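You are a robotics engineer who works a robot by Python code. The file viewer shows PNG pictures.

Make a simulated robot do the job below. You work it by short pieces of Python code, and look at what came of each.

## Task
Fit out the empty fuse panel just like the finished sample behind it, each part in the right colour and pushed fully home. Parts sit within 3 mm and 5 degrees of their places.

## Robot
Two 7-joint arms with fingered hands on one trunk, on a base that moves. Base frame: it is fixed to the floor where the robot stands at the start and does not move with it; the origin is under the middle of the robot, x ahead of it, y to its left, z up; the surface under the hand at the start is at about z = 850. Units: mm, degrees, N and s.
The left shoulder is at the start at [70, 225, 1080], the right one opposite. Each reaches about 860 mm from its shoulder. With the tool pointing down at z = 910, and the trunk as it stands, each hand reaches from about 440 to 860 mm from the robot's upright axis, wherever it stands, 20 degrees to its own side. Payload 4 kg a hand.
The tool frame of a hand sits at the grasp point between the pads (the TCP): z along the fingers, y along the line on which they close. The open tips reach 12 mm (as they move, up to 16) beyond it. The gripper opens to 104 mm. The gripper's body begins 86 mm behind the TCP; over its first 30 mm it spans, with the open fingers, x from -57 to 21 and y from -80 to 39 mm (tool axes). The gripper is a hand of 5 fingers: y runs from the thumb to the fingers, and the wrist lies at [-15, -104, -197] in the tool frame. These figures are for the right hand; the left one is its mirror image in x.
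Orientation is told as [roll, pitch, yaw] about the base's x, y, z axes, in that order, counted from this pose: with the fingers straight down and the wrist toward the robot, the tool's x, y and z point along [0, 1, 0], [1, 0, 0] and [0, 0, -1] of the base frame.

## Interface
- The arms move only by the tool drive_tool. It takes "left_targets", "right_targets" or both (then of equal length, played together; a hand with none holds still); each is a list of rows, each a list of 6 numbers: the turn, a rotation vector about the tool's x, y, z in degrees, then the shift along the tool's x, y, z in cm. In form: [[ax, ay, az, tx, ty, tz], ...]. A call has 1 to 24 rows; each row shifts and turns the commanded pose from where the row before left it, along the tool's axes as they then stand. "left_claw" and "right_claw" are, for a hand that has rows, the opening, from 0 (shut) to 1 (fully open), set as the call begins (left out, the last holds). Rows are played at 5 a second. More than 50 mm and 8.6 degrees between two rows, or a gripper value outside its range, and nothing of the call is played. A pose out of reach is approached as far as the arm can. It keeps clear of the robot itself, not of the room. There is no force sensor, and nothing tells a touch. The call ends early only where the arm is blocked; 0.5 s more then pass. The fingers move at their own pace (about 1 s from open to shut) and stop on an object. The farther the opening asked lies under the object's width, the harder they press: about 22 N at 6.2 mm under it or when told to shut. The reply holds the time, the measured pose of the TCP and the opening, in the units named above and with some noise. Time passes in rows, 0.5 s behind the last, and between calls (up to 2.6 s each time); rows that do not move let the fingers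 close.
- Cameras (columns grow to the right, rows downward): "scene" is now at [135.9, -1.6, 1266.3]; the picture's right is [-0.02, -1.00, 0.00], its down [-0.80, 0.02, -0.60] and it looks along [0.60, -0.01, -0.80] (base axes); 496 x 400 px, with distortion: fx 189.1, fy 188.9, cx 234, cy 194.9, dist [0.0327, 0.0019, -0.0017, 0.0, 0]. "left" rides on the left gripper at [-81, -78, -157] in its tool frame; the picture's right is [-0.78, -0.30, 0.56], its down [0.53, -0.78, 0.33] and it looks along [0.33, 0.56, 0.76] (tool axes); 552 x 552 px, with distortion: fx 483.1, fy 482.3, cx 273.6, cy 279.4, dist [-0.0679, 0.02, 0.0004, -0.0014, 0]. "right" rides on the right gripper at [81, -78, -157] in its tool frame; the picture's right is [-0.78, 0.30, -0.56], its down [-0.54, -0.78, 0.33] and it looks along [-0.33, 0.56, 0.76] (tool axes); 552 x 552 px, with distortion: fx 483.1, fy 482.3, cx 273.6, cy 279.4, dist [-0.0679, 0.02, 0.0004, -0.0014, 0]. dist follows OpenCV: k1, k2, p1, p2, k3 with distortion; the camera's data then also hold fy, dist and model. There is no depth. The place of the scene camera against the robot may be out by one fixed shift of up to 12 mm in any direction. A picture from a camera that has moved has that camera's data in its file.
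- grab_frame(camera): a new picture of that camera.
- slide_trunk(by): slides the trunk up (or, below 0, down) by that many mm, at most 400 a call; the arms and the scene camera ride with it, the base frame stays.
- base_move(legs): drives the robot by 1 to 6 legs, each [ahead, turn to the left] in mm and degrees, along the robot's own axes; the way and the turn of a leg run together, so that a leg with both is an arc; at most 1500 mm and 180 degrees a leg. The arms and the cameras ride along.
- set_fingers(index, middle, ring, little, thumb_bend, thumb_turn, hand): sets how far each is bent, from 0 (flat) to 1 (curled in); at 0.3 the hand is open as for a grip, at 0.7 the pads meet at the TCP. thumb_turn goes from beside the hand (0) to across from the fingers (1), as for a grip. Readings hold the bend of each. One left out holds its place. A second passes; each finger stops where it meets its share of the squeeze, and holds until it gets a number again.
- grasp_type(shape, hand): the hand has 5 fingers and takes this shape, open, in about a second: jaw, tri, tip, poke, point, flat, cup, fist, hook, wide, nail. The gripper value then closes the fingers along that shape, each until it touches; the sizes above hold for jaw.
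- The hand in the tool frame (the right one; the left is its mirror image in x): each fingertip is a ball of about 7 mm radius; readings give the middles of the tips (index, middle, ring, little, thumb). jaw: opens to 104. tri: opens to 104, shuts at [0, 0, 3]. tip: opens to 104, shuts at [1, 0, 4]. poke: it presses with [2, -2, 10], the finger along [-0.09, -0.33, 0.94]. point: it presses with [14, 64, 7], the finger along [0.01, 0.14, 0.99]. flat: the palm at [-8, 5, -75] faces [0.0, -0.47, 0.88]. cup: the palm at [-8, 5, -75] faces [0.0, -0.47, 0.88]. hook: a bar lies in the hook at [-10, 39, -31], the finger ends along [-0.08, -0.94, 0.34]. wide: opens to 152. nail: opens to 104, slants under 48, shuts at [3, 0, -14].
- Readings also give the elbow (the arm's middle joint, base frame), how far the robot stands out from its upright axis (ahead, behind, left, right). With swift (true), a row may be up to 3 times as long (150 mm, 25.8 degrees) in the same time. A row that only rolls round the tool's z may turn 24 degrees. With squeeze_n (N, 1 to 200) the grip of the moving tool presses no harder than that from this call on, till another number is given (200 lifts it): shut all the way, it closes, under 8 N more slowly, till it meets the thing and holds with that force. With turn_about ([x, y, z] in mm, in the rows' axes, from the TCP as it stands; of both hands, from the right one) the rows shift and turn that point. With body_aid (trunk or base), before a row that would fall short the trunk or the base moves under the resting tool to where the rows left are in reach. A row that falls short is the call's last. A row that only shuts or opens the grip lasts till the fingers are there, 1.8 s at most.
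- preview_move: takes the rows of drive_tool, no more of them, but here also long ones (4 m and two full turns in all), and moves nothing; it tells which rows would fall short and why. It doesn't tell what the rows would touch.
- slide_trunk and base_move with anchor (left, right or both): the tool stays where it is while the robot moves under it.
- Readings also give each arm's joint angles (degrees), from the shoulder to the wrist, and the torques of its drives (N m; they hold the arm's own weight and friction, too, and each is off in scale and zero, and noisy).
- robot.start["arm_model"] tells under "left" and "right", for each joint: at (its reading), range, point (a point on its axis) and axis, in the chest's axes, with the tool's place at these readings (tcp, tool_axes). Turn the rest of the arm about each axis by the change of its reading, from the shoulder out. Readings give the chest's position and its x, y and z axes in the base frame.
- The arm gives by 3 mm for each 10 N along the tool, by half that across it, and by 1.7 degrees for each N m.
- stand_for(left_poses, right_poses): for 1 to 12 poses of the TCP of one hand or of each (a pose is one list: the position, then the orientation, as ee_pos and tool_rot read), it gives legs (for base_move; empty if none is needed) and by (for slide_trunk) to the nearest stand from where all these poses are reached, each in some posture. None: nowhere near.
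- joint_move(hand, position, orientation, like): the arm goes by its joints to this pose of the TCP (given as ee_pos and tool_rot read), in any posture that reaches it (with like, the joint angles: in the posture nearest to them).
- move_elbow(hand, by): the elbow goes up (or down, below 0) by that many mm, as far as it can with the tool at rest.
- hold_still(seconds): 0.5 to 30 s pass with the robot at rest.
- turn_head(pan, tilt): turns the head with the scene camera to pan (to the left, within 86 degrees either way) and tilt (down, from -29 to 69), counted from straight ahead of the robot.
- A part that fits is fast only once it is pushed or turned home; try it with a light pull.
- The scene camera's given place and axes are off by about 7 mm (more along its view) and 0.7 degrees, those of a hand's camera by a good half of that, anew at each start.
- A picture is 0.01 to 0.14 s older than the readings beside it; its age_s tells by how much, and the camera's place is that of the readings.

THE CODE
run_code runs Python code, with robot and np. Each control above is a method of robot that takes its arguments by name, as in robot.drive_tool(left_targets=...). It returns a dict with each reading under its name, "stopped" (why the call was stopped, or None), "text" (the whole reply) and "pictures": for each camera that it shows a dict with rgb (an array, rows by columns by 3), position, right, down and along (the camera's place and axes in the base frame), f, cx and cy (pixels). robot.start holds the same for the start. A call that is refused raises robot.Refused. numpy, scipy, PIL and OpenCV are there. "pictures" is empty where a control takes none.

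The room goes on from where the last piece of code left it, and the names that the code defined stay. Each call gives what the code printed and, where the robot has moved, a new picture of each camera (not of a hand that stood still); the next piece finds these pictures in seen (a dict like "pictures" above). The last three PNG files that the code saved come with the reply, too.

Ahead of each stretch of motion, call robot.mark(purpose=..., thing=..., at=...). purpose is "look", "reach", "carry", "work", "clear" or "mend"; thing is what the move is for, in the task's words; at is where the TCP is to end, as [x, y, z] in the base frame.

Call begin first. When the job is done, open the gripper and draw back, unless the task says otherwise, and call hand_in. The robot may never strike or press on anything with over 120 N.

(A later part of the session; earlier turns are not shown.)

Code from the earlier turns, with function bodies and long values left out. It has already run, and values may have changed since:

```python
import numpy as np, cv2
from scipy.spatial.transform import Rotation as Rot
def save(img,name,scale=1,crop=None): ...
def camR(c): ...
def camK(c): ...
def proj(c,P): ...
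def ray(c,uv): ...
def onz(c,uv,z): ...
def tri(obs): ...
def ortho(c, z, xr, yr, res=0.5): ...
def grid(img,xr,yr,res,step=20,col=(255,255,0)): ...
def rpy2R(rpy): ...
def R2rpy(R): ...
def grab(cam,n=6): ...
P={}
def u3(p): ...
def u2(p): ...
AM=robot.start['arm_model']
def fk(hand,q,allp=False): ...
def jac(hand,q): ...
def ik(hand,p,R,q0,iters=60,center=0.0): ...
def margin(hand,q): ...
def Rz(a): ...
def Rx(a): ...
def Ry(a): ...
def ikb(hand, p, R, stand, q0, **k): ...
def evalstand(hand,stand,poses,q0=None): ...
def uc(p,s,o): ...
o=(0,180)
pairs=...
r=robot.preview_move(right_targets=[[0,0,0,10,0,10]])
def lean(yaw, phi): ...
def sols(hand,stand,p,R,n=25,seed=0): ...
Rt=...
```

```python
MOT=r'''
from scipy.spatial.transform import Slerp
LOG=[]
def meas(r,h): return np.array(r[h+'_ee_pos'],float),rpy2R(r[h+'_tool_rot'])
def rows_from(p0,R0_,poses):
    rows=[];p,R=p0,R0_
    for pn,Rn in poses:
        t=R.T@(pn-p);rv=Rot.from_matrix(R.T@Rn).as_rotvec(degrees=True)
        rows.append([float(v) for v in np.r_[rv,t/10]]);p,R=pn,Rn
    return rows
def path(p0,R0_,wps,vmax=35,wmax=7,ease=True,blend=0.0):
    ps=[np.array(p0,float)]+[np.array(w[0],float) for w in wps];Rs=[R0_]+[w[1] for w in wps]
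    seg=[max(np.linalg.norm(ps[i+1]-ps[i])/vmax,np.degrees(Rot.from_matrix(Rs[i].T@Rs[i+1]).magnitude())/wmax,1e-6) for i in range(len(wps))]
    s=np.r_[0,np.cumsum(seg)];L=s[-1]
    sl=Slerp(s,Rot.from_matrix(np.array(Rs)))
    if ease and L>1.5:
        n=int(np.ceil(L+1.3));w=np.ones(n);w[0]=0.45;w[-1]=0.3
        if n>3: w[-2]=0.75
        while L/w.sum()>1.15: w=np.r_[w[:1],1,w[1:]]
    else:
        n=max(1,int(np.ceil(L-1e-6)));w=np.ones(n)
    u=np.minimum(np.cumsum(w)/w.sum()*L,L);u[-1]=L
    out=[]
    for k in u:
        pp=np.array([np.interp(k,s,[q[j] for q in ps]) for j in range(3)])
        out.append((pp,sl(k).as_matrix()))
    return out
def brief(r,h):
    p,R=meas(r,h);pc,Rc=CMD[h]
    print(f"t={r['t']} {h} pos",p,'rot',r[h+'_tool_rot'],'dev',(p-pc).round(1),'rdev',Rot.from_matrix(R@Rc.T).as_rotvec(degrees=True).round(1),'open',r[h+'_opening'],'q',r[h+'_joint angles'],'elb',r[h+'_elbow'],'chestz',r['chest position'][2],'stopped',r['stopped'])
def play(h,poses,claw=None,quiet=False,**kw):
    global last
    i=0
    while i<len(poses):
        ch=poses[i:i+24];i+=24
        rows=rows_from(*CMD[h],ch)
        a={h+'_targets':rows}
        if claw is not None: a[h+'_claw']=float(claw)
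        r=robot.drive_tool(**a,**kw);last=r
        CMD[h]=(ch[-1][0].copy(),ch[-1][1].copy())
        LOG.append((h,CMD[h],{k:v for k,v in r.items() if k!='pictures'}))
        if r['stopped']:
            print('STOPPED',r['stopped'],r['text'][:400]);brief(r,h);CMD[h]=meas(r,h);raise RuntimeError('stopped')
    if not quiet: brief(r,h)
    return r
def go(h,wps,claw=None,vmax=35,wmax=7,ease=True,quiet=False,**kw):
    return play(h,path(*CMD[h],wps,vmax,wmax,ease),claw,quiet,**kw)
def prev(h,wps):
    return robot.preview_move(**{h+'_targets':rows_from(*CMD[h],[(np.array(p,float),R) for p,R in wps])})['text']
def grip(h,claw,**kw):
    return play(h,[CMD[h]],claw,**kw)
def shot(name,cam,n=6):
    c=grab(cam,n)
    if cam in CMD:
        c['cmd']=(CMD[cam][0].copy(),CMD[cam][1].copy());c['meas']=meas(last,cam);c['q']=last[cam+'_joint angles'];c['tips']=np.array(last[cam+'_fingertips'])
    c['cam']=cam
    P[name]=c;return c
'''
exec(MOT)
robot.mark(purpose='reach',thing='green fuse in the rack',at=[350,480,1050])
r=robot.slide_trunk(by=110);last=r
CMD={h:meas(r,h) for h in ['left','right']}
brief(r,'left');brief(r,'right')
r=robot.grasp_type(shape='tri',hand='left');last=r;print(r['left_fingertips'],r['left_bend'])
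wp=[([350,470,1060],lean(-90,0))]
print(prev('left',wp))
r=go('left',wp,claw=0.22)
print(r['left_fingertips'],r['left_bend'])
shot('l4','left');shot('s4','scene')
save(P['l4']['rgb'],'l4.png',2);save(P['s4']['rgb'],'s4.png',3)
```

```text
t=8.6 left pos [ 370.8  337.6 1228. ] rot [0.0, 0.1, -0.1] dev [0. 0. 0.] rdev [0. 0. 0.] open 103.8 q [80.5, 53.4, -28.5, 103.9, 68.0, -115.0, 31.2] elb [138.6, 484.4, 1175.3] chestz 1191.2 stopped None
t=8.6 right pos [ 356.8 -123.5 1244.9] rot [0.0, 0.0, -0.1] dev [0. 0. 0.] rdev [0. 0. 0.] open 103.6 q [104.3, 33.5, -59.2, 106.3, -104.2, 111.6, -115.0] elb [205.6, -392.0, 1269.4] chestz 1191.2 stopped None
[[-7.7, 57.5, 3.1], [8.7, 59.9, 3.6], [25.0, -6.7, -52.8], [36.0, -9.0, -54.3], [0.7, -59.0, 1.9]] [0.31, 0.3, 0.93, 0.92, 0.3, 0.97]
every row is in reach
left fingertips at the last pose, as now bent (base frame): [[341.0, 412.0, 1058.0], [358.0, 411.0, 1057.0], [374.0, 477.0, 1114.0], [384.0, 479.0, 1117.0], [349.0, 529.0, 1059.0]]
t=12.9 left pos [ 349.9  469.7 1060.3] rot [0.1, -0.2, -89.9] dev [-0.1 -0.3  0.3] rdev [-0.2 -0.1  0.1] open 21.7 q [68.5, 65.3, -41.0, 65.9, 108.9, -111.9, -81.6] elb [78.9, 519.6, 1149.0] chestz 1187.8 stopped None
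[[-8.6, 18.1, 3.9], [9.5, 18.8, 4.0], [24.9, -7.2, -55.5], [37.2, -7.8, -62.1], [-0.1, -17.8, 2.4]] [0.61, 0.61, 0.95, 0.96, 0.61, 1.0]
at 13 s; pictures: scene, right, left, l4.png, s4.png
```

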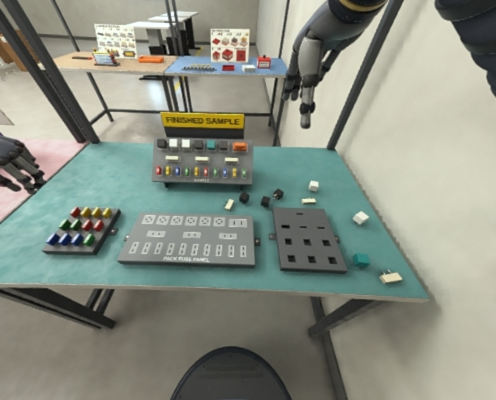

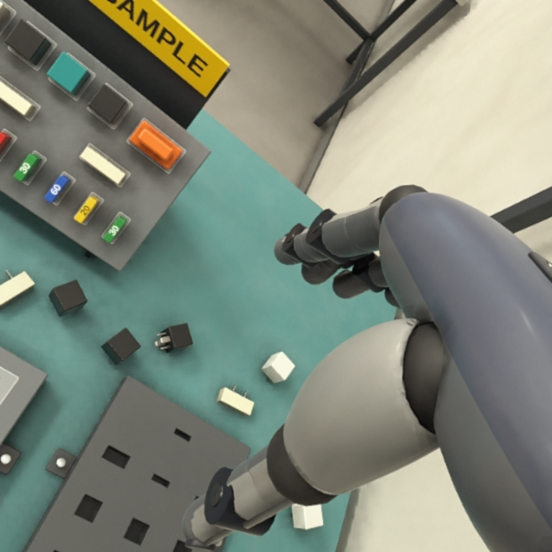

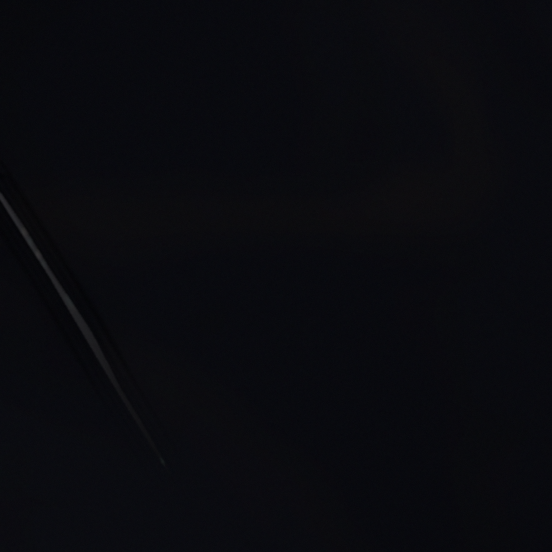

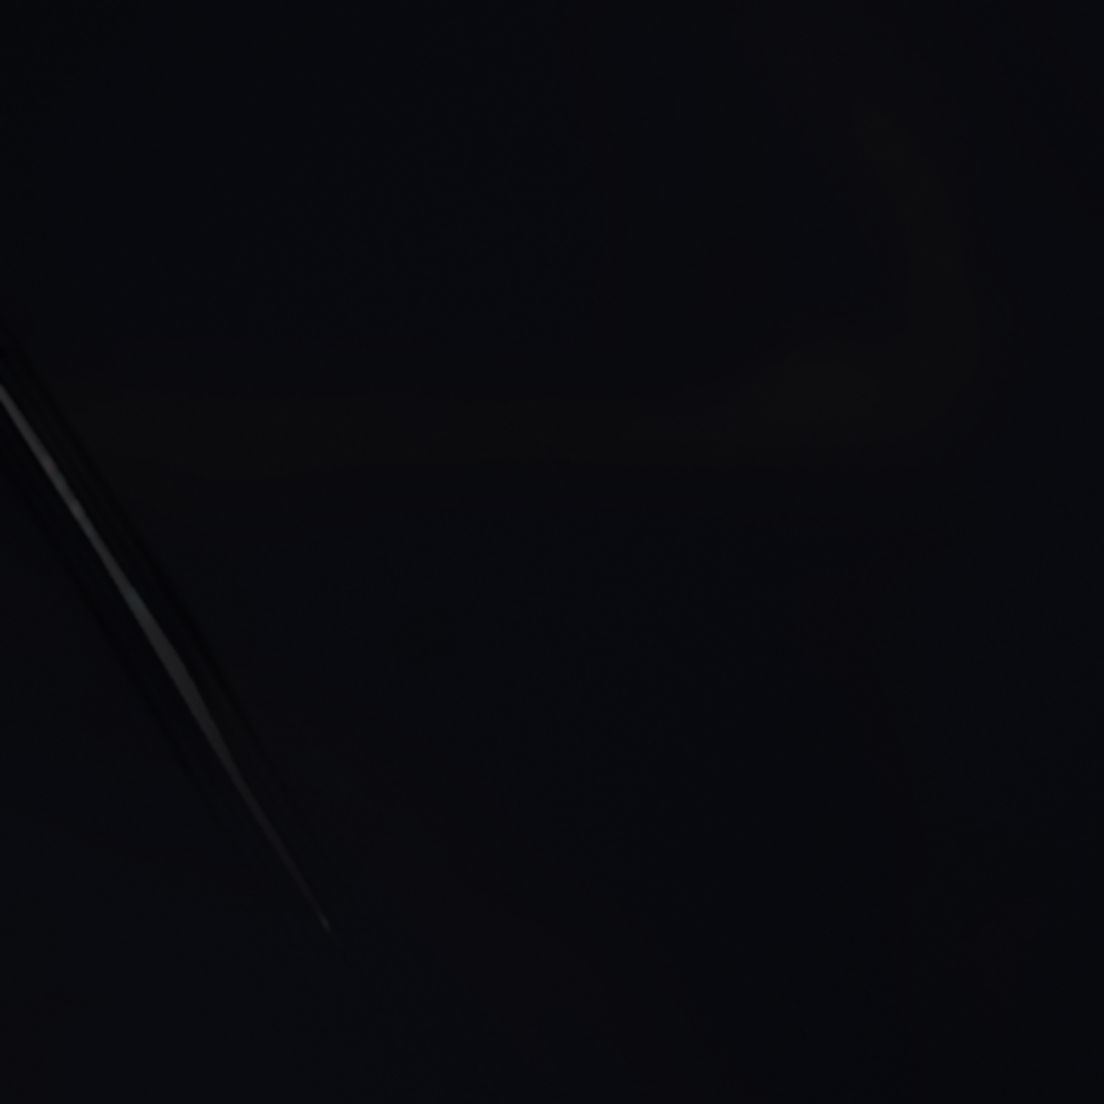

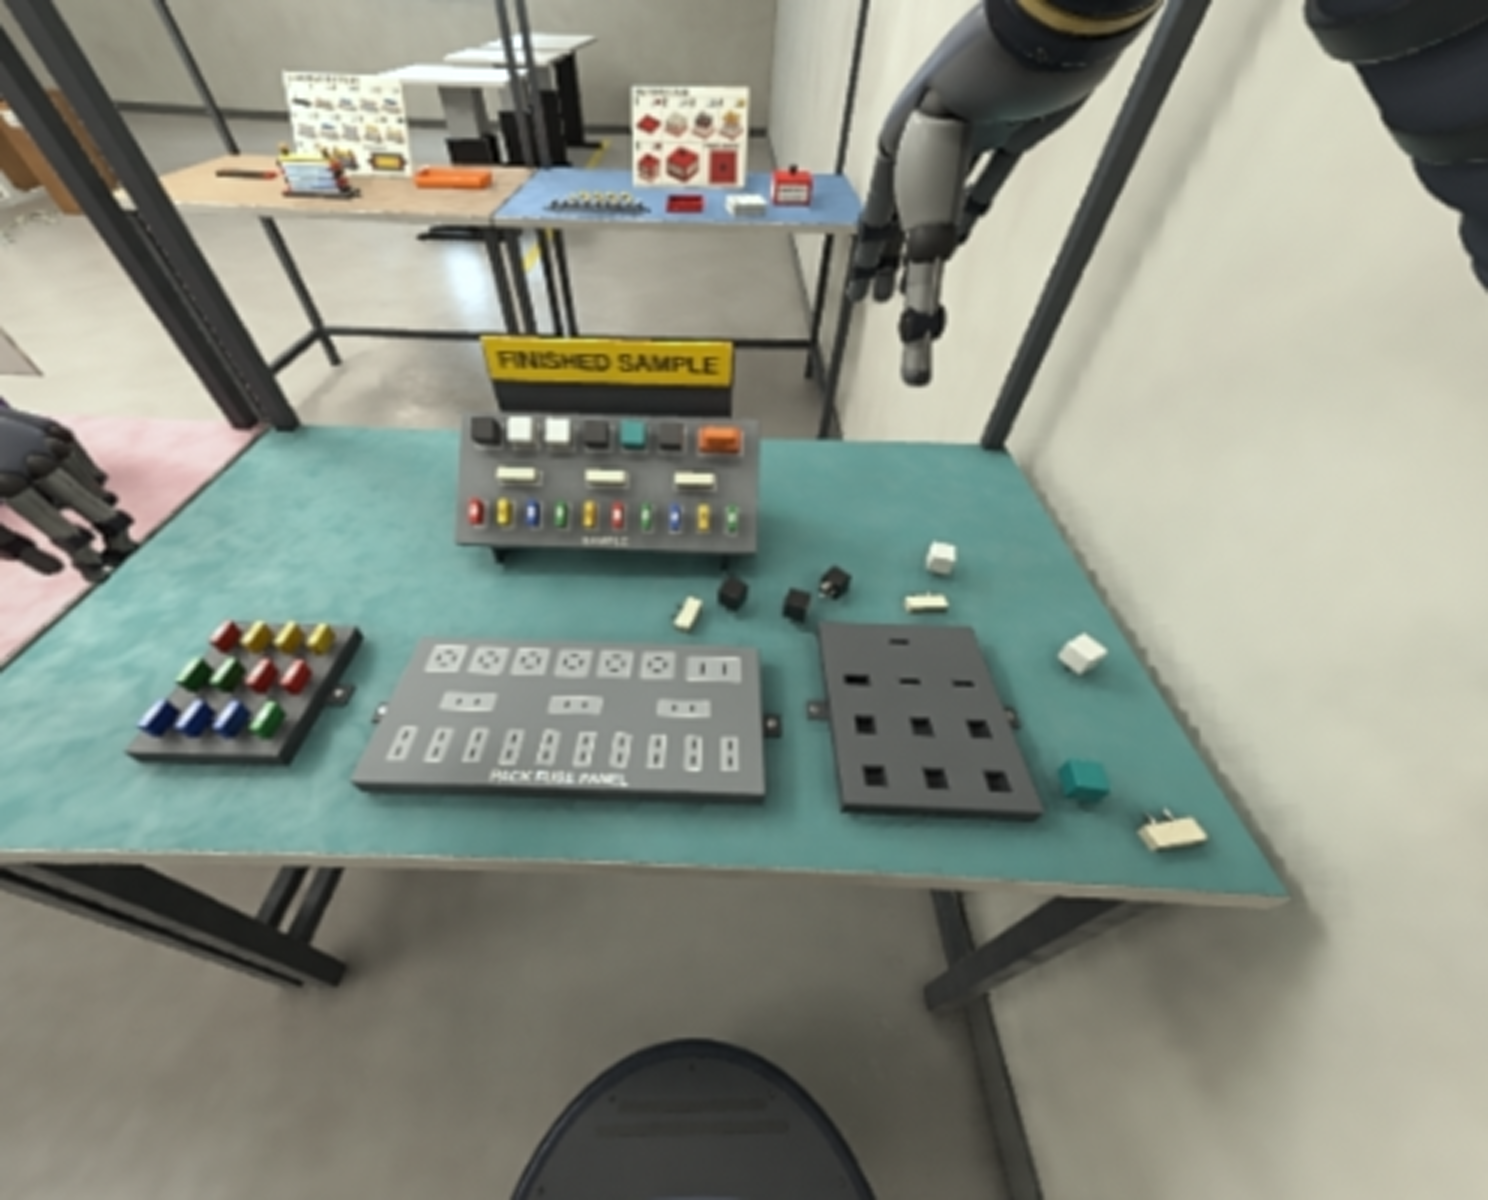

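```python
CAMOFF={'left':np.array([-81,-78,-157.]),'right':np.array([81,-78,-157.])}
def stand_now():
    a=last['robot x, y, heading'];c=last['chest position'];return (c[0],c[1],a[2],c[2])
def camclear(hand,q):
    Tp,TR,pts,_=fk(hand,q,True);c=Tp+TR@CAMOFF[hand];e,w=pts[3],pts[5]
    d=(w-e)/np.linalg.norm(w-e);t=np.clip((c-e)@d,0,np.linalg.norm(w-e))
    return np.linalg.norm(c-e-t*d)
def selfmotion(hand,stand,p,R,q0,step=6,n=25):
    q,e,el=ikb(hand,p,R,stand,q0,iters=100)
    if e>1: return []
    out=[(q,el)]
    for sg in (1,-1):
        qq=q.copy();pv=None;lst=[]
        for i in range(n):
            J=jac(hand,qq)[0];v=np.linalg.svd(J)[2][-1]
            v=v*sg*np.sign(v[2]) if pv is None else v*np.sign(v@pv)
            pv=v;qn=qq+v*step
            if margin(hand,qn).min()<0: break
            qq,e,el=ikb(hand,p,R,stand,qn,iters=20)
            if e>1: break
            lst.append((qq,el))
        out=out+lst if sg==1 else lst[::-1]+out
    return out
print(camclear('left',last['left_joint angles']),camclear('left',AM['left']['at']))
for p in [[350,470,1060],[370,540,960],[370,540,895],[290,290,900],[285,-30,900]]:
    print(p)
    for q,el in selfmotion('left',stand_now(),p,lean(-90,0),last['left_joint angles'],step=14):
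        print('   ',q.round(0),el.round(0),'clear',round(camclear('left',q)))
```

```text
8.125965001577253 107.37719814038735
[350, 470, 1060]
    [ 130.   65. -140.   65.  146.  -91.  -98.] [  60.  517. 1274.] clear 46
    [ 124.   67. -129.   65.  141.  -93.  -95.] [  59.  522. 1258.] clear 42
    [ 117.   69. -118.   65.  137.  -95.  -93.] [  59.  526. 1243.] clear 37
    [ 110.   70. -107.   65.  133.  -97.  -91.] [  59.  528. 1229.] clear 33
    [103.  70. -96.  65. 129. -99. -89.] [  61.  528. 1216.] clear 29
    [  96.   70.  -85.   65.  125. -101.  -88.] [  63.  528. 1203.] clear 25
    [  88.   70.  -74.   65.  121. -103.  -86.] [  65.  528. 1190.] clear 21
    [  81.   69.  -63.   65.  117. -106.  -85.] [  69.  526. 1176.] clear 17
    [  75.   67.  -52.   65.  113. -109.  -83.] [  74.  523. 1162.] clear 12
    [  69.   65.  -41.   65.  108. -112.  -82.] [  80.  518. 1147.] clear 8
[370, 540, 960]
    [ 107.   56. -144.   38.  161.  -93. -121.] [ 124.  491. 1229.] clear 66
    [ 104.   58. -134.   38.  153.  -94. -119.] [ 119.  496. 1219.] clear 63
    [ 100.   59. -123.   38.  146.  -95. -116.] [ 115.  500. 1208.] clear 60
    [  95.   61. -112.   38.  139.  -97. -114.] [ 111.  503. 1197.] clear 56
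    [  91.   61. -101.   38.  132.  -99. -112.] [ 109.  504. 1187.] clear 53
    [  86.   61.  -90.   38.  126. -101. -111.] [ 108.  505. 1176.] clear 50
    [  81.   61.  -79.   38.  119. -103. -109.] [ 108.  504. 1165.] clear 47
    [  77.   60.  -68.   38.  112. -105. -108.] [ 109.  503. 1154.] clear 44
    [  72.   59.  -57.   38.  105. -108. -107.] [ 110.  500. 1143.] clear 41
    [  68.   58.  -46.   38.   98. -110. -107.] [ 113.  496. 1132.] clear 39
    [  65.   56.  -35.   38.   90. -113. -107.] [ 117.  491. 1121.] clear 38
[370, 540, 895]
    [  93.   55. -134.   34.  159.  -90. -124.] [ 134.  487. 1185.] clear 73
    [  90.   57. -123.   34.  151.  -91. -122.] [ 128.  491. 1177.] clear 70
    [  86.   58. -112.   34.  143.  -93. -120.] [ 124.  494. 1168.] clear 67
    [  82.   58. -101.   34.  136.  -94. -118.] [ 121.  495. 1159.] clear 65
    [  78.   59.  -90.   34.  128.  -96. -117.] [ 118.  496. 1149.] clear 62
    [  74.   58.  -79.   34.  121.  -98. -116.] [ 117.  495. 1139.] clear 59
    [  70.   58.  -68.   34.  114. -100. -114.] [ 116.  494. 1129.] clear 57
    [  66.   57.  -58.   34.  106. -102. -114.] [ 116.  491. 1119.] clear 54
    [  63.   55.  -47.   34.   98. -105. -113.] [ 117.  488. 1109.] clear 52
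    [  60.   53.  -36.   34.   90. -107. -113.] [ 120.  483. 1100.] clear 50
    [  58.   51.  -26.   34.   82. -110. -113.] [ 123.  477. 1091.] clear 49
    [  57.   49.  -16.   34.   73. -112. -114.] [ 128.  470. 1083.] clear 49
[290, 290, 900]
    [ 115.   69. -138.  106.  134.  -50.  -81.] [  58.  528. 1231.] clear 96
    [ 108.   71. -129.  106.  129.  -53.  -78.] [  52.  532. 1214.] clear 94
    [ 100.   73. -118.  106.  126.  -56.  -75.] [  47.  535. 1198.] clear 92
    [  92.   74. -108.  106.  123.  -58.  -73.] [  43.  536. 1185.] clear 91
    [ 83.  74. -98. 106. 120. -60. -72.] [  39.  537. 1172.] clear 89
    [ 74.  75. -87. 106. 118. -62. -70.] [  36.  537. 1160.] clear 87
    [ 65.  74. -77. 106. 115. -65. -69.] [  33.  537. 1147.] clear 85
    [ 57.  73. -67. 106. 113. -67. -68.] [  31.  536. 1133.] clear 83
    [ 48.  72. -56. 106. 110. -70. -67.] [  28.  534. 1118.] clear 81
    [ 40.  70. -46. 106. 108. -73. -66.] [  25.  530. 1101.] clear 77
    [ 33.  67. -36. 106. 104. -77. -64.] [  23.  524. 1079.] clear 73
    [ 27.  63. -26. 106. 100. -82. -63.] [  21.  514. 1054.] clear 68
    [ 23.  57. -18. 106.  96. -89. -62.] [  21.  498. 1025.] clear 61
    [ 20.  50. -10. 106.  91. -96. -62.] [ 24. 477. 994.] clear 53
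    [  19.   43.   -3.  106.   85. -104.  -62.] [ 29. 450. 965.] clear 45
    [  19.   36.    3.  106.   79. -112.  -63.] [ 38. 418. 941.] clear 37
[285, -30, 900]
    [ 116.   12. -140.  108.  157.  -11.  -59.] [ 231.  282. 1319.] clear 107
    [ 115.   14. -138.  108.  147.  -12.  -50.] [ 233.  289. 1312.] clear 107
    [ 113.   15. -136.  108.  136.  -13.  -41.] [ 234.  298. 1303.] clear 107
    [ 111.   17. -133.  108.  126.  -15.  -33.] [ 236.  309. 1291.] clear 107
    [ 108.   20. -129.  108.  117.  -19.  -25.] [ 237.  322. 1274.] clear 107
    [ 104.   23. -123.  108.  108.  -24.  -20.] [ 237.  337. 1252.] clear 107
    [  98.   26. -116.  108.  101.  -30.  -16.] [ 236.  352. 1223.] clear 107
    [  92.   28. -108.  108.   95.  -37.  -15.] [ 233.  363. 1190.] clear 107
    [  85.   30. -100.  108.   90.  -43.  -14.] [ 228.  371. 1156.] clear 107
    [ 77.  30. -91. 108.  86. -50. -15.] [ 221.  374. 1122.] clear 107
    [ 70.  30. -82. 108.  82. -57. -16.] [ 211.  372. 1088.] clear 107
    [ 62.  29. -74. 108.  78. -64. -17.] [ 201.  366. 1054.] clear 107
    [ 55.  26. -65. 108.  74. -71. -19.] [ 188.  354. 1022.] clear 105
    [ 49.  23. -57. 108.  70. -78. -21.] [173. 338. 991.] clear 103
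    [ 43.  19. -49. 108.  65. -85. -24.] [157. 316. 963.] clear 99
    [ 37.  13. -42. 108.  60. -91. -28.] [140. 289. 938.] clear 94
    [ 32.   8. -35. 108.  55. -98. -32.] [123. 257. 919.] clear 88
    [  28.    1.  -29.  108.   48. -104.  -37.] [105. 223. 906.] clear 79
    [  25.   -5.  -24.  108.   42. -110.  -43.] [ 89. 187. 899.] clear 70
    [  23.  -12.  -18.  108.   34. -114.  -49.] [ 74. 151. 898.] clear 60
at 13 s; pictures: none, as the robot has not moved
```

```python
def resync(r):
    global last
    last=r
    for h in CMD: CMD[h]=meas(r,h)
robot.mark(purpose='reach',thing='green fuse in the rack',at=[377,609,1060])
r=robot.base_move(legs=[[-70,0],[0,55],[170,0],[0,-55]]);resync(r)
print(r['stopped'],r['robot x, y, heading'],r['chest position']);brief(r,'left');brief(r,'right')
for p in [[340,540,990],[370,540,895],[430,440,895],[290,290,900],[285,-30,900]]:
    print(p)
    for q,el in selfmotion('left',stand_now(),p,lean(-90,0),last['left_joint angles'],step=20):
        print('   ',q.round(0),el.round(0),'clear',round(camclear('left',q)))
```

```text
None [-112.1, 138.1, 0.1] [-109.8, 140.9, 1188.3]
t=20.3 left pos [ 372.7  611.8 1061.7] rot [-0.1, -0.2, -89.6] dev [0. 0. 0.] rdev [0. 0. 0.] open 21.7 q [68.4, 65.3, -40.7, 66.0, 108.7, -112.0, -81.5] elb [101.0, 660.4, 1148.9] chestz 1188.3 stopped None
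t=20.3 right pos [ 384.3   17.7 1246.7] rot [0.0, 0.0, 0.2] dev [0. 0. 0.] rdev [0. 0. 0.] open 103.4 q [104.7, 33.3, -59.1, 105.8, -104.0, 111.8, -115.3] elb [232.4, -248.9, 1270.3] chestz 1188.3 stopped None
[340, 540, 990]
    [ 133.   72. -145.   89.  141.  -74.  -90.] [  53.  676. 1254.] clear 69
    [ 123.   75. -131.   89.  136.  -77.  -87.] [  50.  681. 1231.] clear 65
    [ 111.   77. -115.   89.  132.  -79.  -84.] [  48.  684. 1213.] clear 61
    [  98.   78. -100.   89.  128.  -82.  -82.] [  47.  685. 1198.] clear 58
    [ 86.  78. -85.  89. 126. -84. -81.] [  47.  685. 1184.] clear 55
    [ 73.  77. -70.  89. 123. -86. -79.] [  47.  684. 1169.] clear 52
    [ 61.  76. -55.  89. 119. -89. -77.] [  49.  682. 1153.] clear 48
    [ 50.  73. -40.  89. 115. -93. -75.] [  51.  678. 1132.] clear 44
    [ 41.  69. -25.  89. 110. -98. -73.] [  57.  670. 1103.] clear 37
    [  35.   62.  -12.   89.  103. -106.  -71.] [  68.  654. 1068.] clear 30
    [  33.   53.   -1.   89.   95. -115.  -69.] [  85.  629. 1033.] clear 25
[370, 540, 895]
    [ 108.   66. -135.   80.  144.  -65. -100.] [ 103.  662. 1222.] clear 82
    [  99.   69. -120.   80.  137.  -69.  -96.] [  94.  668. 1199.] clear 78
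    [  88.   70. -105.   80.  131.  -72.  -93.] [  88.  670. 1179.] clear 73
    [ 77.  71. -90.  80. 126. -75. -91.] [  83.  671. 1160.] clear 69
    [ 66.  70. -74.  80. 121. -78. -88.] [  79.  670. 1141.] clear 64
    [ 55.  69. -59.  80. 116. -82. -86.] [  76.  667. 1119.] clear 59
    [ 45.  66. -44.  80. 110. -87. -84.] [  75.  661. 1094.] clear 52
    [ 37.  61. -30.  80. 102. -93. -83.] [  76.  650. 1065.] clear 42
    [  32.   54.  -16.   80.   94. -100.  -81.] [  80.  631. 1032.] clear 30
    [  30.   46.   -4.   80.   84. -109.  -82.] [  91.  604. 1000.] clear 16
[430, 440, 895]
    [ 111.   46. -146.   77.  163.  -55. -102.] [ 187.  595. 1258.] clear 93
    [ 105.   50. -134.   77.  152.  -57.  -95.] [ 176.  611. 1233.] clear 90
    [  98.   54. -121.   77.  141.  -61.  -89.] [ 167.  623. 1207.] clear 86
    [  89.   56. -107.   77.  132.  -64.  -84.] [ 159.  629. 1180.] clear 82
    [ 80.  57. -92.  77. 124. -69. -80.] [ 153.  632. 1154.] clear 77
    [ 71.  56. -77.  77. 117. -74. -77.] [ 148.  630. 1127.] clear 72
    [ 62.  54. -62.  77. 109. -79. -75.] [ 145.  624. 1098.] clear 65
    [ 53.  51. -48.  77. 101. -85. -73.] [ 143.  613. 1068.] clear 58
    [ 47.  46. -34.  77.  92. -92. -73.] [ 143.  595. 1037.] clear 48
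    [  42.   39.  -21.   77.   83. -100.  -73.] [ 147.  569. 1007.] clear 37
    [  39.   32.   -9.   77.   72. -108.  -75.] [154. 536. 983.] clear 24
[290, 290, 900]
    [ 118.   48. -144.  119.  133.  -26.  -62.] [ 169.  605. 1281.] clear 107
    [ 111.   53. -135.  119.  122.  -31.  -53.] [ 160.  621. 1252.] clear 107
    [ 102.   57. -123.  119.  113.  -37.  -47.] [ 150.  635. 1219.] clear 107
    [  91.   60. -109.  119.  107.  -44.  -44.] [ 141.  643. 1186.] clear 106
    [ 80.  61. -95. 119. 102. -50. -42.] [ 132.  646. 1155.] clear 105
    [ 68.  61. -81. 119.  98. -56. -40.] [ 124.  646. 1125.] clear 103
    [ 56.  59. -67. 119.  95. -62. -39.] [ 116.  641. 1092.] clear 100
    [ 45.  56. -53. 119.  91. -69. -39.] [ 107.  631. 1057.] clear 97
    [ 35.  50. -40. 119.  86. -78. -39.] [  99.  613. 1018.] clear 92
    [ 27.  43. -28. 119.  81. -88. -40.] [ 90. 583. 975.] clear 85
    [ 22.  33. -18. 119.  75. -99. -43.] [ 83. 540. 936.] clear 75
    [  19.   22.   -9.  119.   68. -110.  -46.] [ 79. 487. 905.] clear 63
[285, -30, 900]
    [ 117.  -12. -135.   96.  164.   -7.  -48.] [ 253.  286. 1319.] clear 107
    [ 115.  -10. -134.   96.  149.   -8.  -35.] [ 257.  293. 1314.] clear 107
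    [ 113.   -9. -132.   96.  134.  -10.  -22.] [ 262.  302. 1305.] clear 107
    [ 111.   -6. -128.   96.  120.  -13.  -10.] [ 269.  314. 1292.] clear 107
    [ 106.   -3. -123.   96.  106.  -19.   -1.] [ 279.  333. 1269.] clear 107
    [  99.    1. -115.   96.   95.  -27.    3.] [ 287.  355. 1230.] clear 107
    [  89.    5. -105.   96.   86.  -38.    3.] [ 290.  374. 1179.] clear 107
    [ 79.   6. -95.  96.  78. -49.   1.] [ 284.  383. 1125.] clear 107
    [ 69.   6. -84.  96.  71. -59.  -3.] [ 269.  383. 1072.] clear 107
    [ 59.   4. -73.  96.  64. -69.  -7.] [ 246.  371. 1023.] clear 107
    [ 49.   0. -63.  96.  56. -79. -13.] [216. 350. 980.] clear 106
    [ 41.  -5. -53.  96.  48. -87. -20.] [181. 320. 948.] clear 102
    [ 33. -12. -44.  96.  39. -95. -28.] [144. 283. 927.] clear 94
    [  26.  -20.  -36.   96.   28. -101.  -37.] [108. 242. 920.] clear 83
at 20 s; pictures: scene, right, left
```

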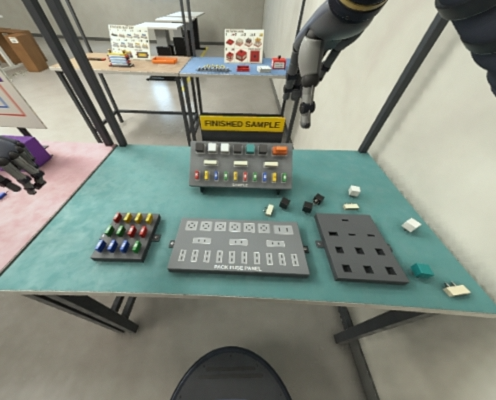

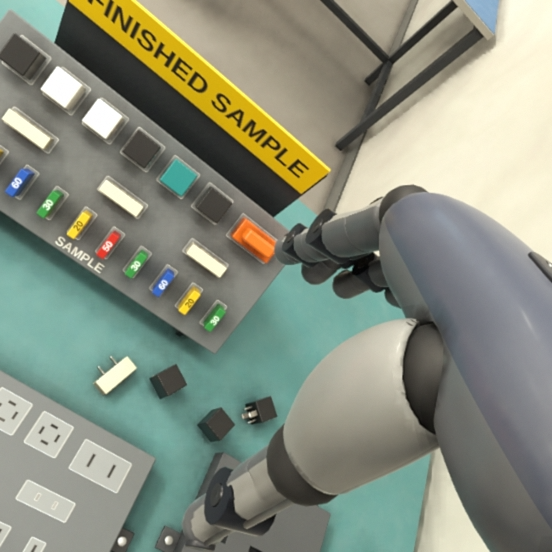

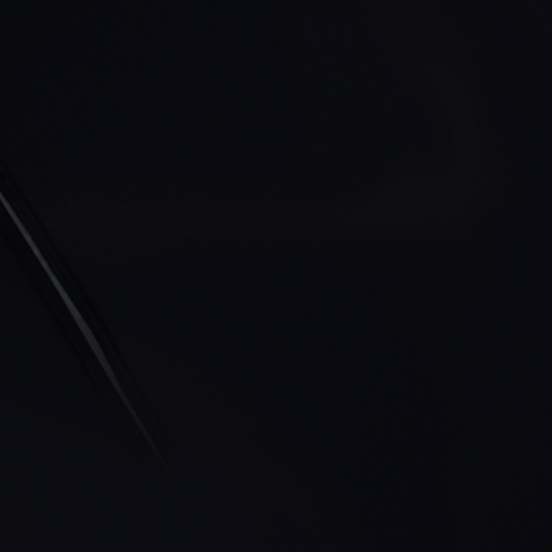

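```python
shot('r5','right');shot('s5','scene')
robot.mark(purpose='reach',thing='green fuse in the rack',at=[365,555,980])
r=go('left',[([365,555,980],lean(-90,0))])
cl=camclear('left',r['left_joint angles']);print(cl)
if cl<58:
    r=robot.move_elbow(hand='left',by=1195-r['left_elbow'][2]);last=r;brief(r,'left');print(camclear('left',r['left_joint angles']))
shot('l5','left');save(P['l5']['rgb'],'l5.png',2)
```

```text
t=21.6 left pos [363.7 555.6 979.6] rot [0.1, 0.1, -90.1] dev [-1.3  0.6 -0.4] rdev [ 0.1 -0.1 -0.1] open 21.7 q [53.0, 68.1, -40.6, 80.7, 111.5, -96.5, -78.9] elb [71.7, 667.0, 1119.0] chestz 1188.5 stopped None
35.90813281891259
t=23.4 left pos [364.  556.1 980. ] rot [0.0, 0.1, -90.1] dev [-1.   1.1  0. ] rdev [ 0.1 -0.  -0.1] open 21.7 q [91.7, 73.5, -94.3, 80.5, 127.8, -84.0, -86.2] elb [67.7, 676.5, 1191.0] chestz 1188.8 stopped None
54.2151989452992
at 23 s; pictures: scene, left, l5.png
```

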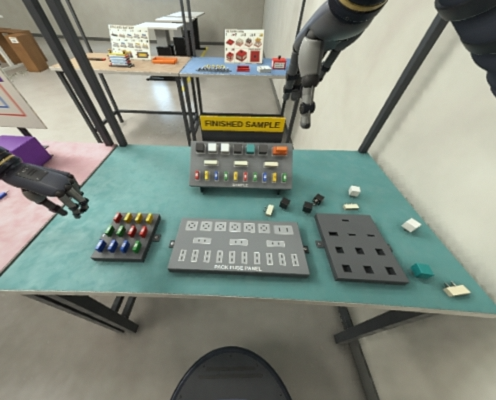

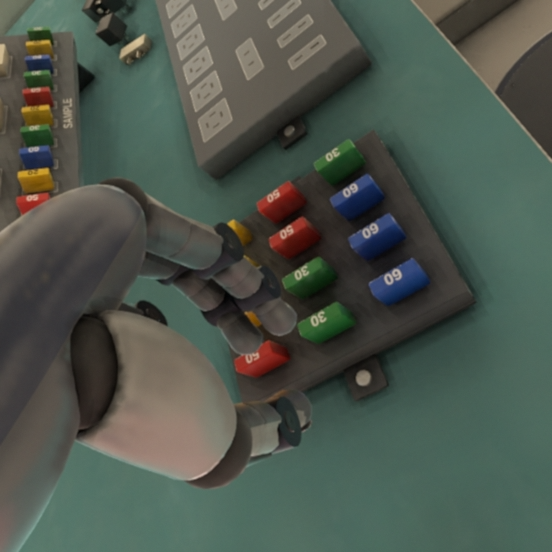

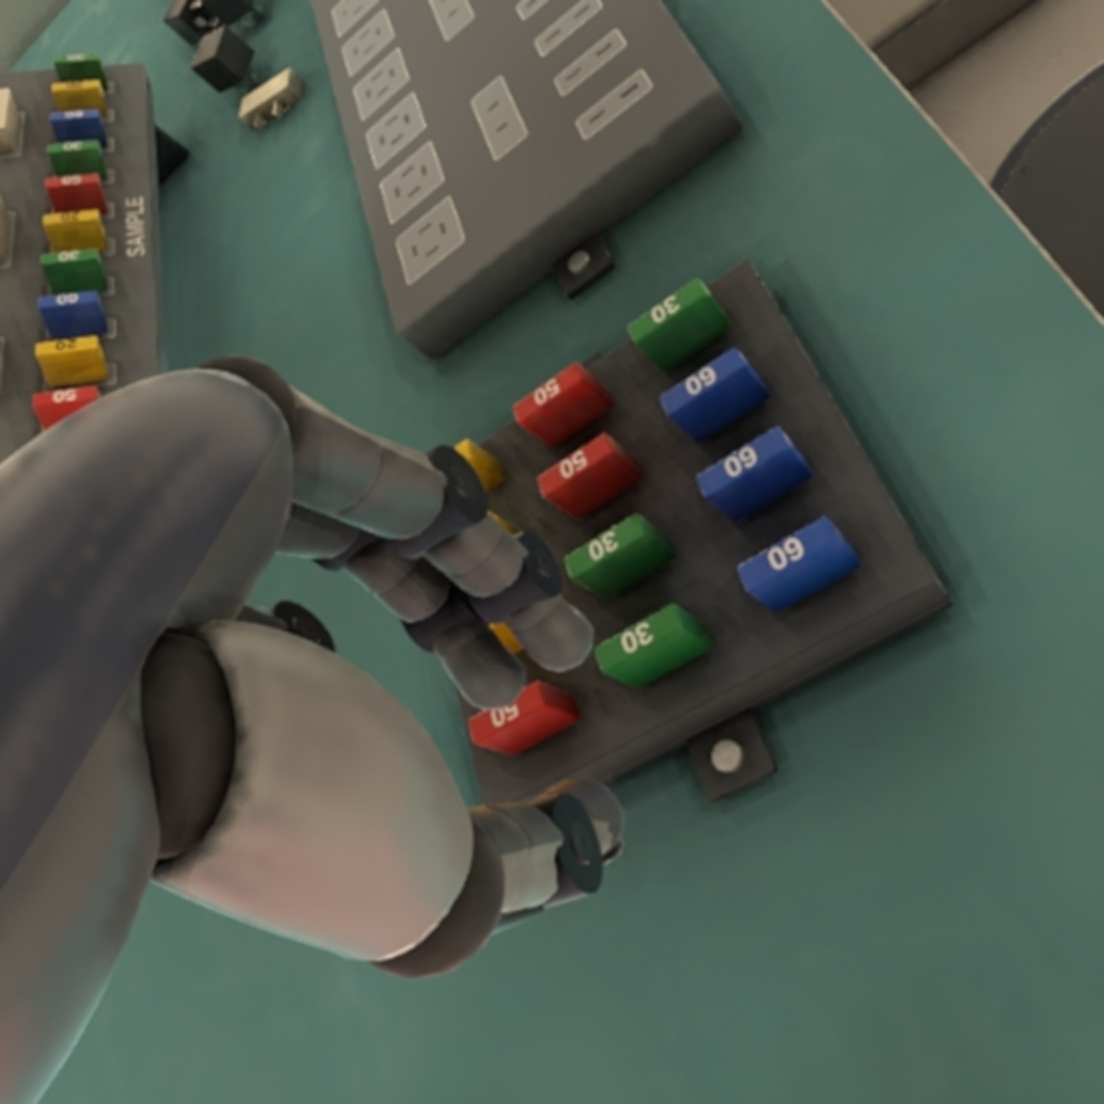

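```python
CAMNOM={'left':dict(position=np.array([-81,-78,-157.])),'right':dict(position=np.array([81,-78,-157.]))}
def toolcam(c,h):
    p,R=c['meas'];d=dict(c)
    d['position']=R.T@(c['position']-p)
    for k in ['right','down','along']: d[k]=R.T@c[k]
    return d
def planeview(c,o,ex,ey,ar,br,res):
    a=np.arange(ar[0],ar[1],res);b=np.arange(br[0],br[1],res)
    A,B=np.meshgrid(a,b)
    Pt=np.array(o,float)+A.reshape(-1,1)*np.array(ex,float)+B.reshape(-1,1)*np.array(ey,float)
    uv=proj(c,Pt).astype(np.float32).reshape(A.shape+(2,))
    return cv2.remap(np.clip(c['rgb'],0,255).astype(np.uint8),uv[...,0],uv[...,1],cv2.INTER_CUBIC)
def gridab(im,ar,br,res,step=10):
    im=im.copy()
    for a in np.arange(np.ceil(ar[0]/step)*step,ar[1],step):
        cv2.putText(im,str(int(a)),(int((a-ar[0])/res)-10,12),0,0.4,(255,255,0),1)
        for b in np.arange(np.ceil(br[0]/step)*step,br[1],step):
            cv2.circle(im,(int(round((a-ar[0])/res)),int(round((b-br[0])/res))),1,(255,255,0),-1)
    for b in np.arange(np.ceil(br[0]/step)*step,br[1],step): cv2.putText(im,str(int(b)),(2,int((b-br[0])/res)+4),0,0.4,(255,255,0),1)
    return im
tc=toolcam(P['l5'],'left');print(tc['position'],camR(tc).round(4))
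ar=(-90,70);br=(-110,30)
im=planeview(tc,[-4,0,0],[0,1,0],[0,0,1],ar,br,0.15)
save(gridab(im,ar,br,0.15),'prof.png')
im=cv2.resize(P['l5']['rgb'].astype(np.uint8),None,fx=2,fy=2,interpolation=cv2.INTER_CUBIC)
for t in P['l5']['tips']:
    uv=proj(tc,t)[0];d=np.linalg.norm(t-tc['position'])
    cv2.circle(im,(int(uv[0]*2+.5),int(uv[1]*2+.5)),int(2*7*483/d),(255,255,0),1)
save(im,'tips.png')
shot('s6','scene');save(P['s6']['rgb'],'s6.png',8,(0,140,170,270))
```

```text
[ -80.34  -77.63 -156.36] [[-0.78  0.53  0.33]
 [-0.29 -0.78  0.56]
 [ 0.56  0.33  0.76]]
at 23 s; pictures: prof.png, tips.png, s6.png
```

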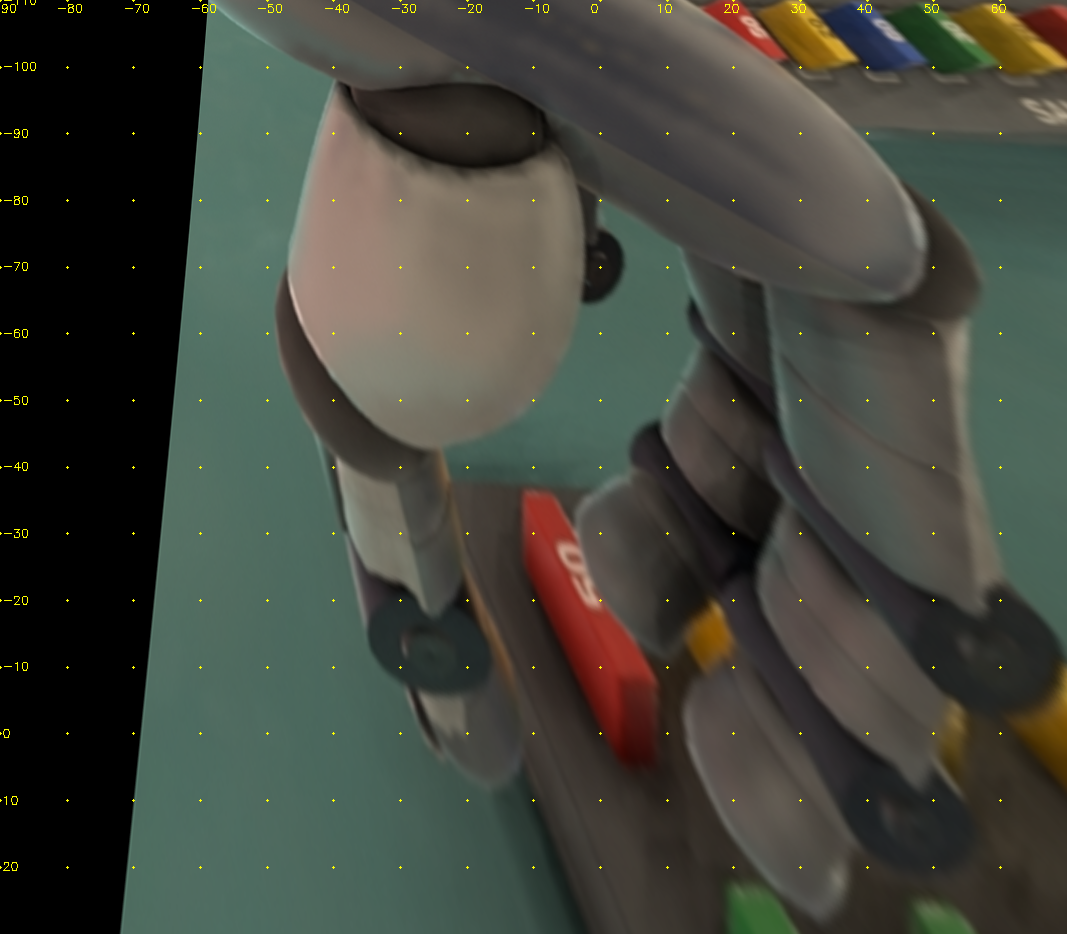

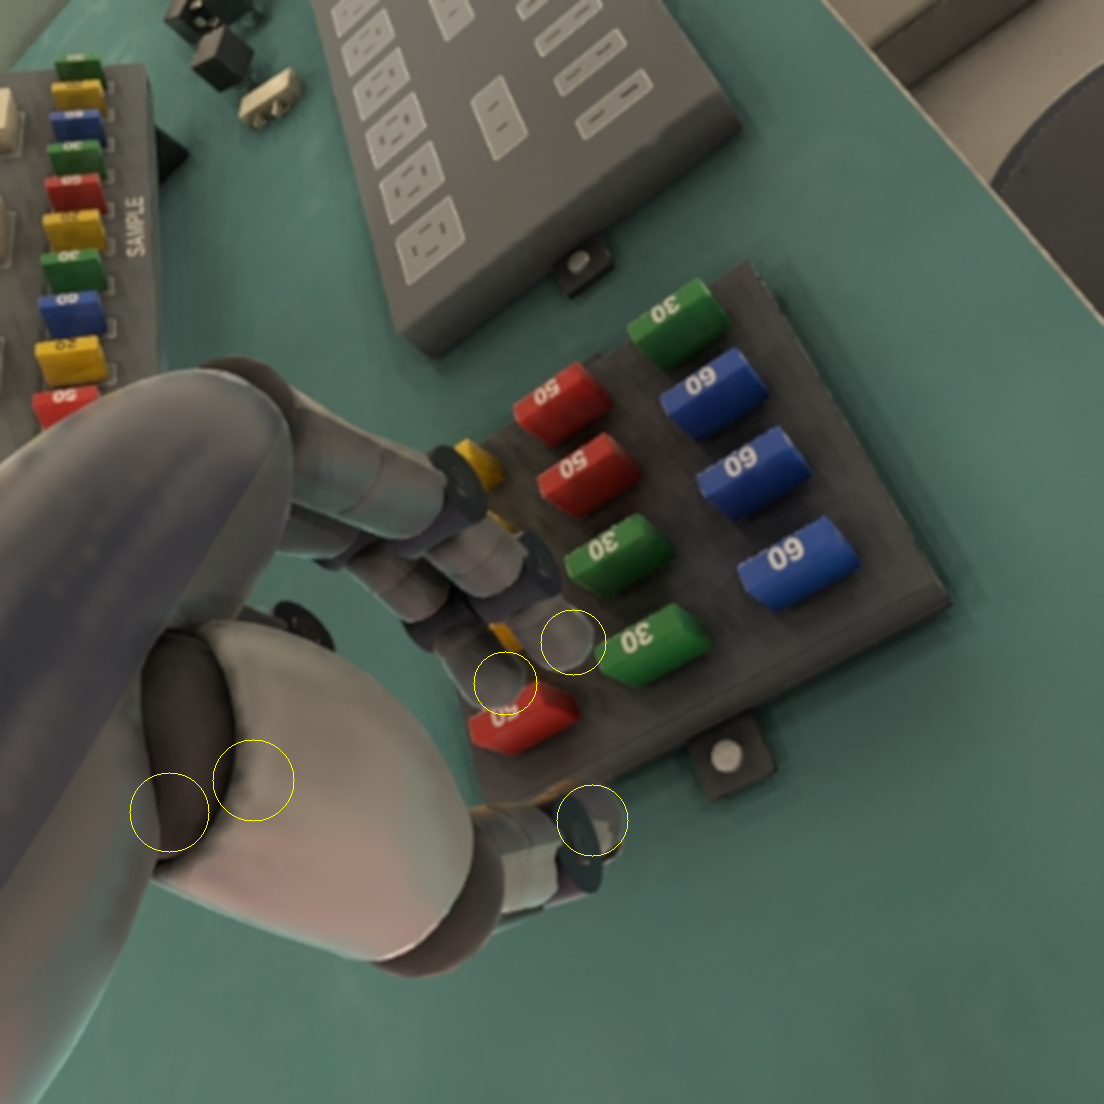

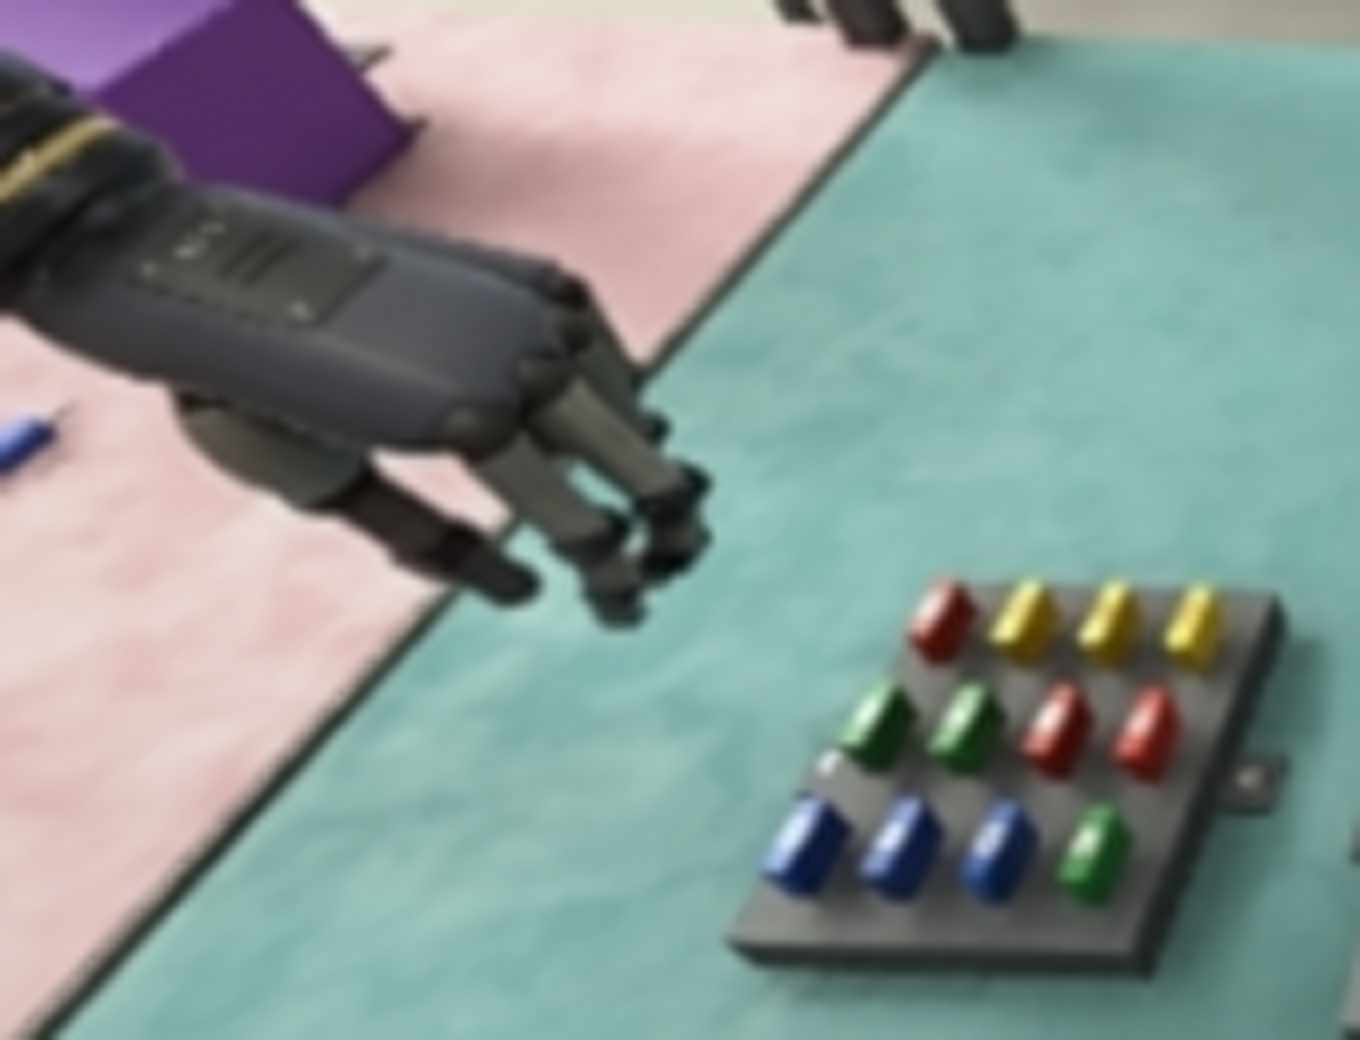

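```python
c=shot('l5','left',16)
save(c['rgb']*1.3,'a.png',6,(240,130,460,360))
im=ortho(c,875,(230,470),(60,600),0.4);save(grid(im,(230,470),(60,600),0.4,20)*1.0,'b.png')
im=ortho(P['l3'],875,(230,470),(60,600),0.4);save(grid(im,(230,470),(60,600),0.4,20),'c.png')
```

```text
at 23 s; pictures: a.png, b.png, c.png
```

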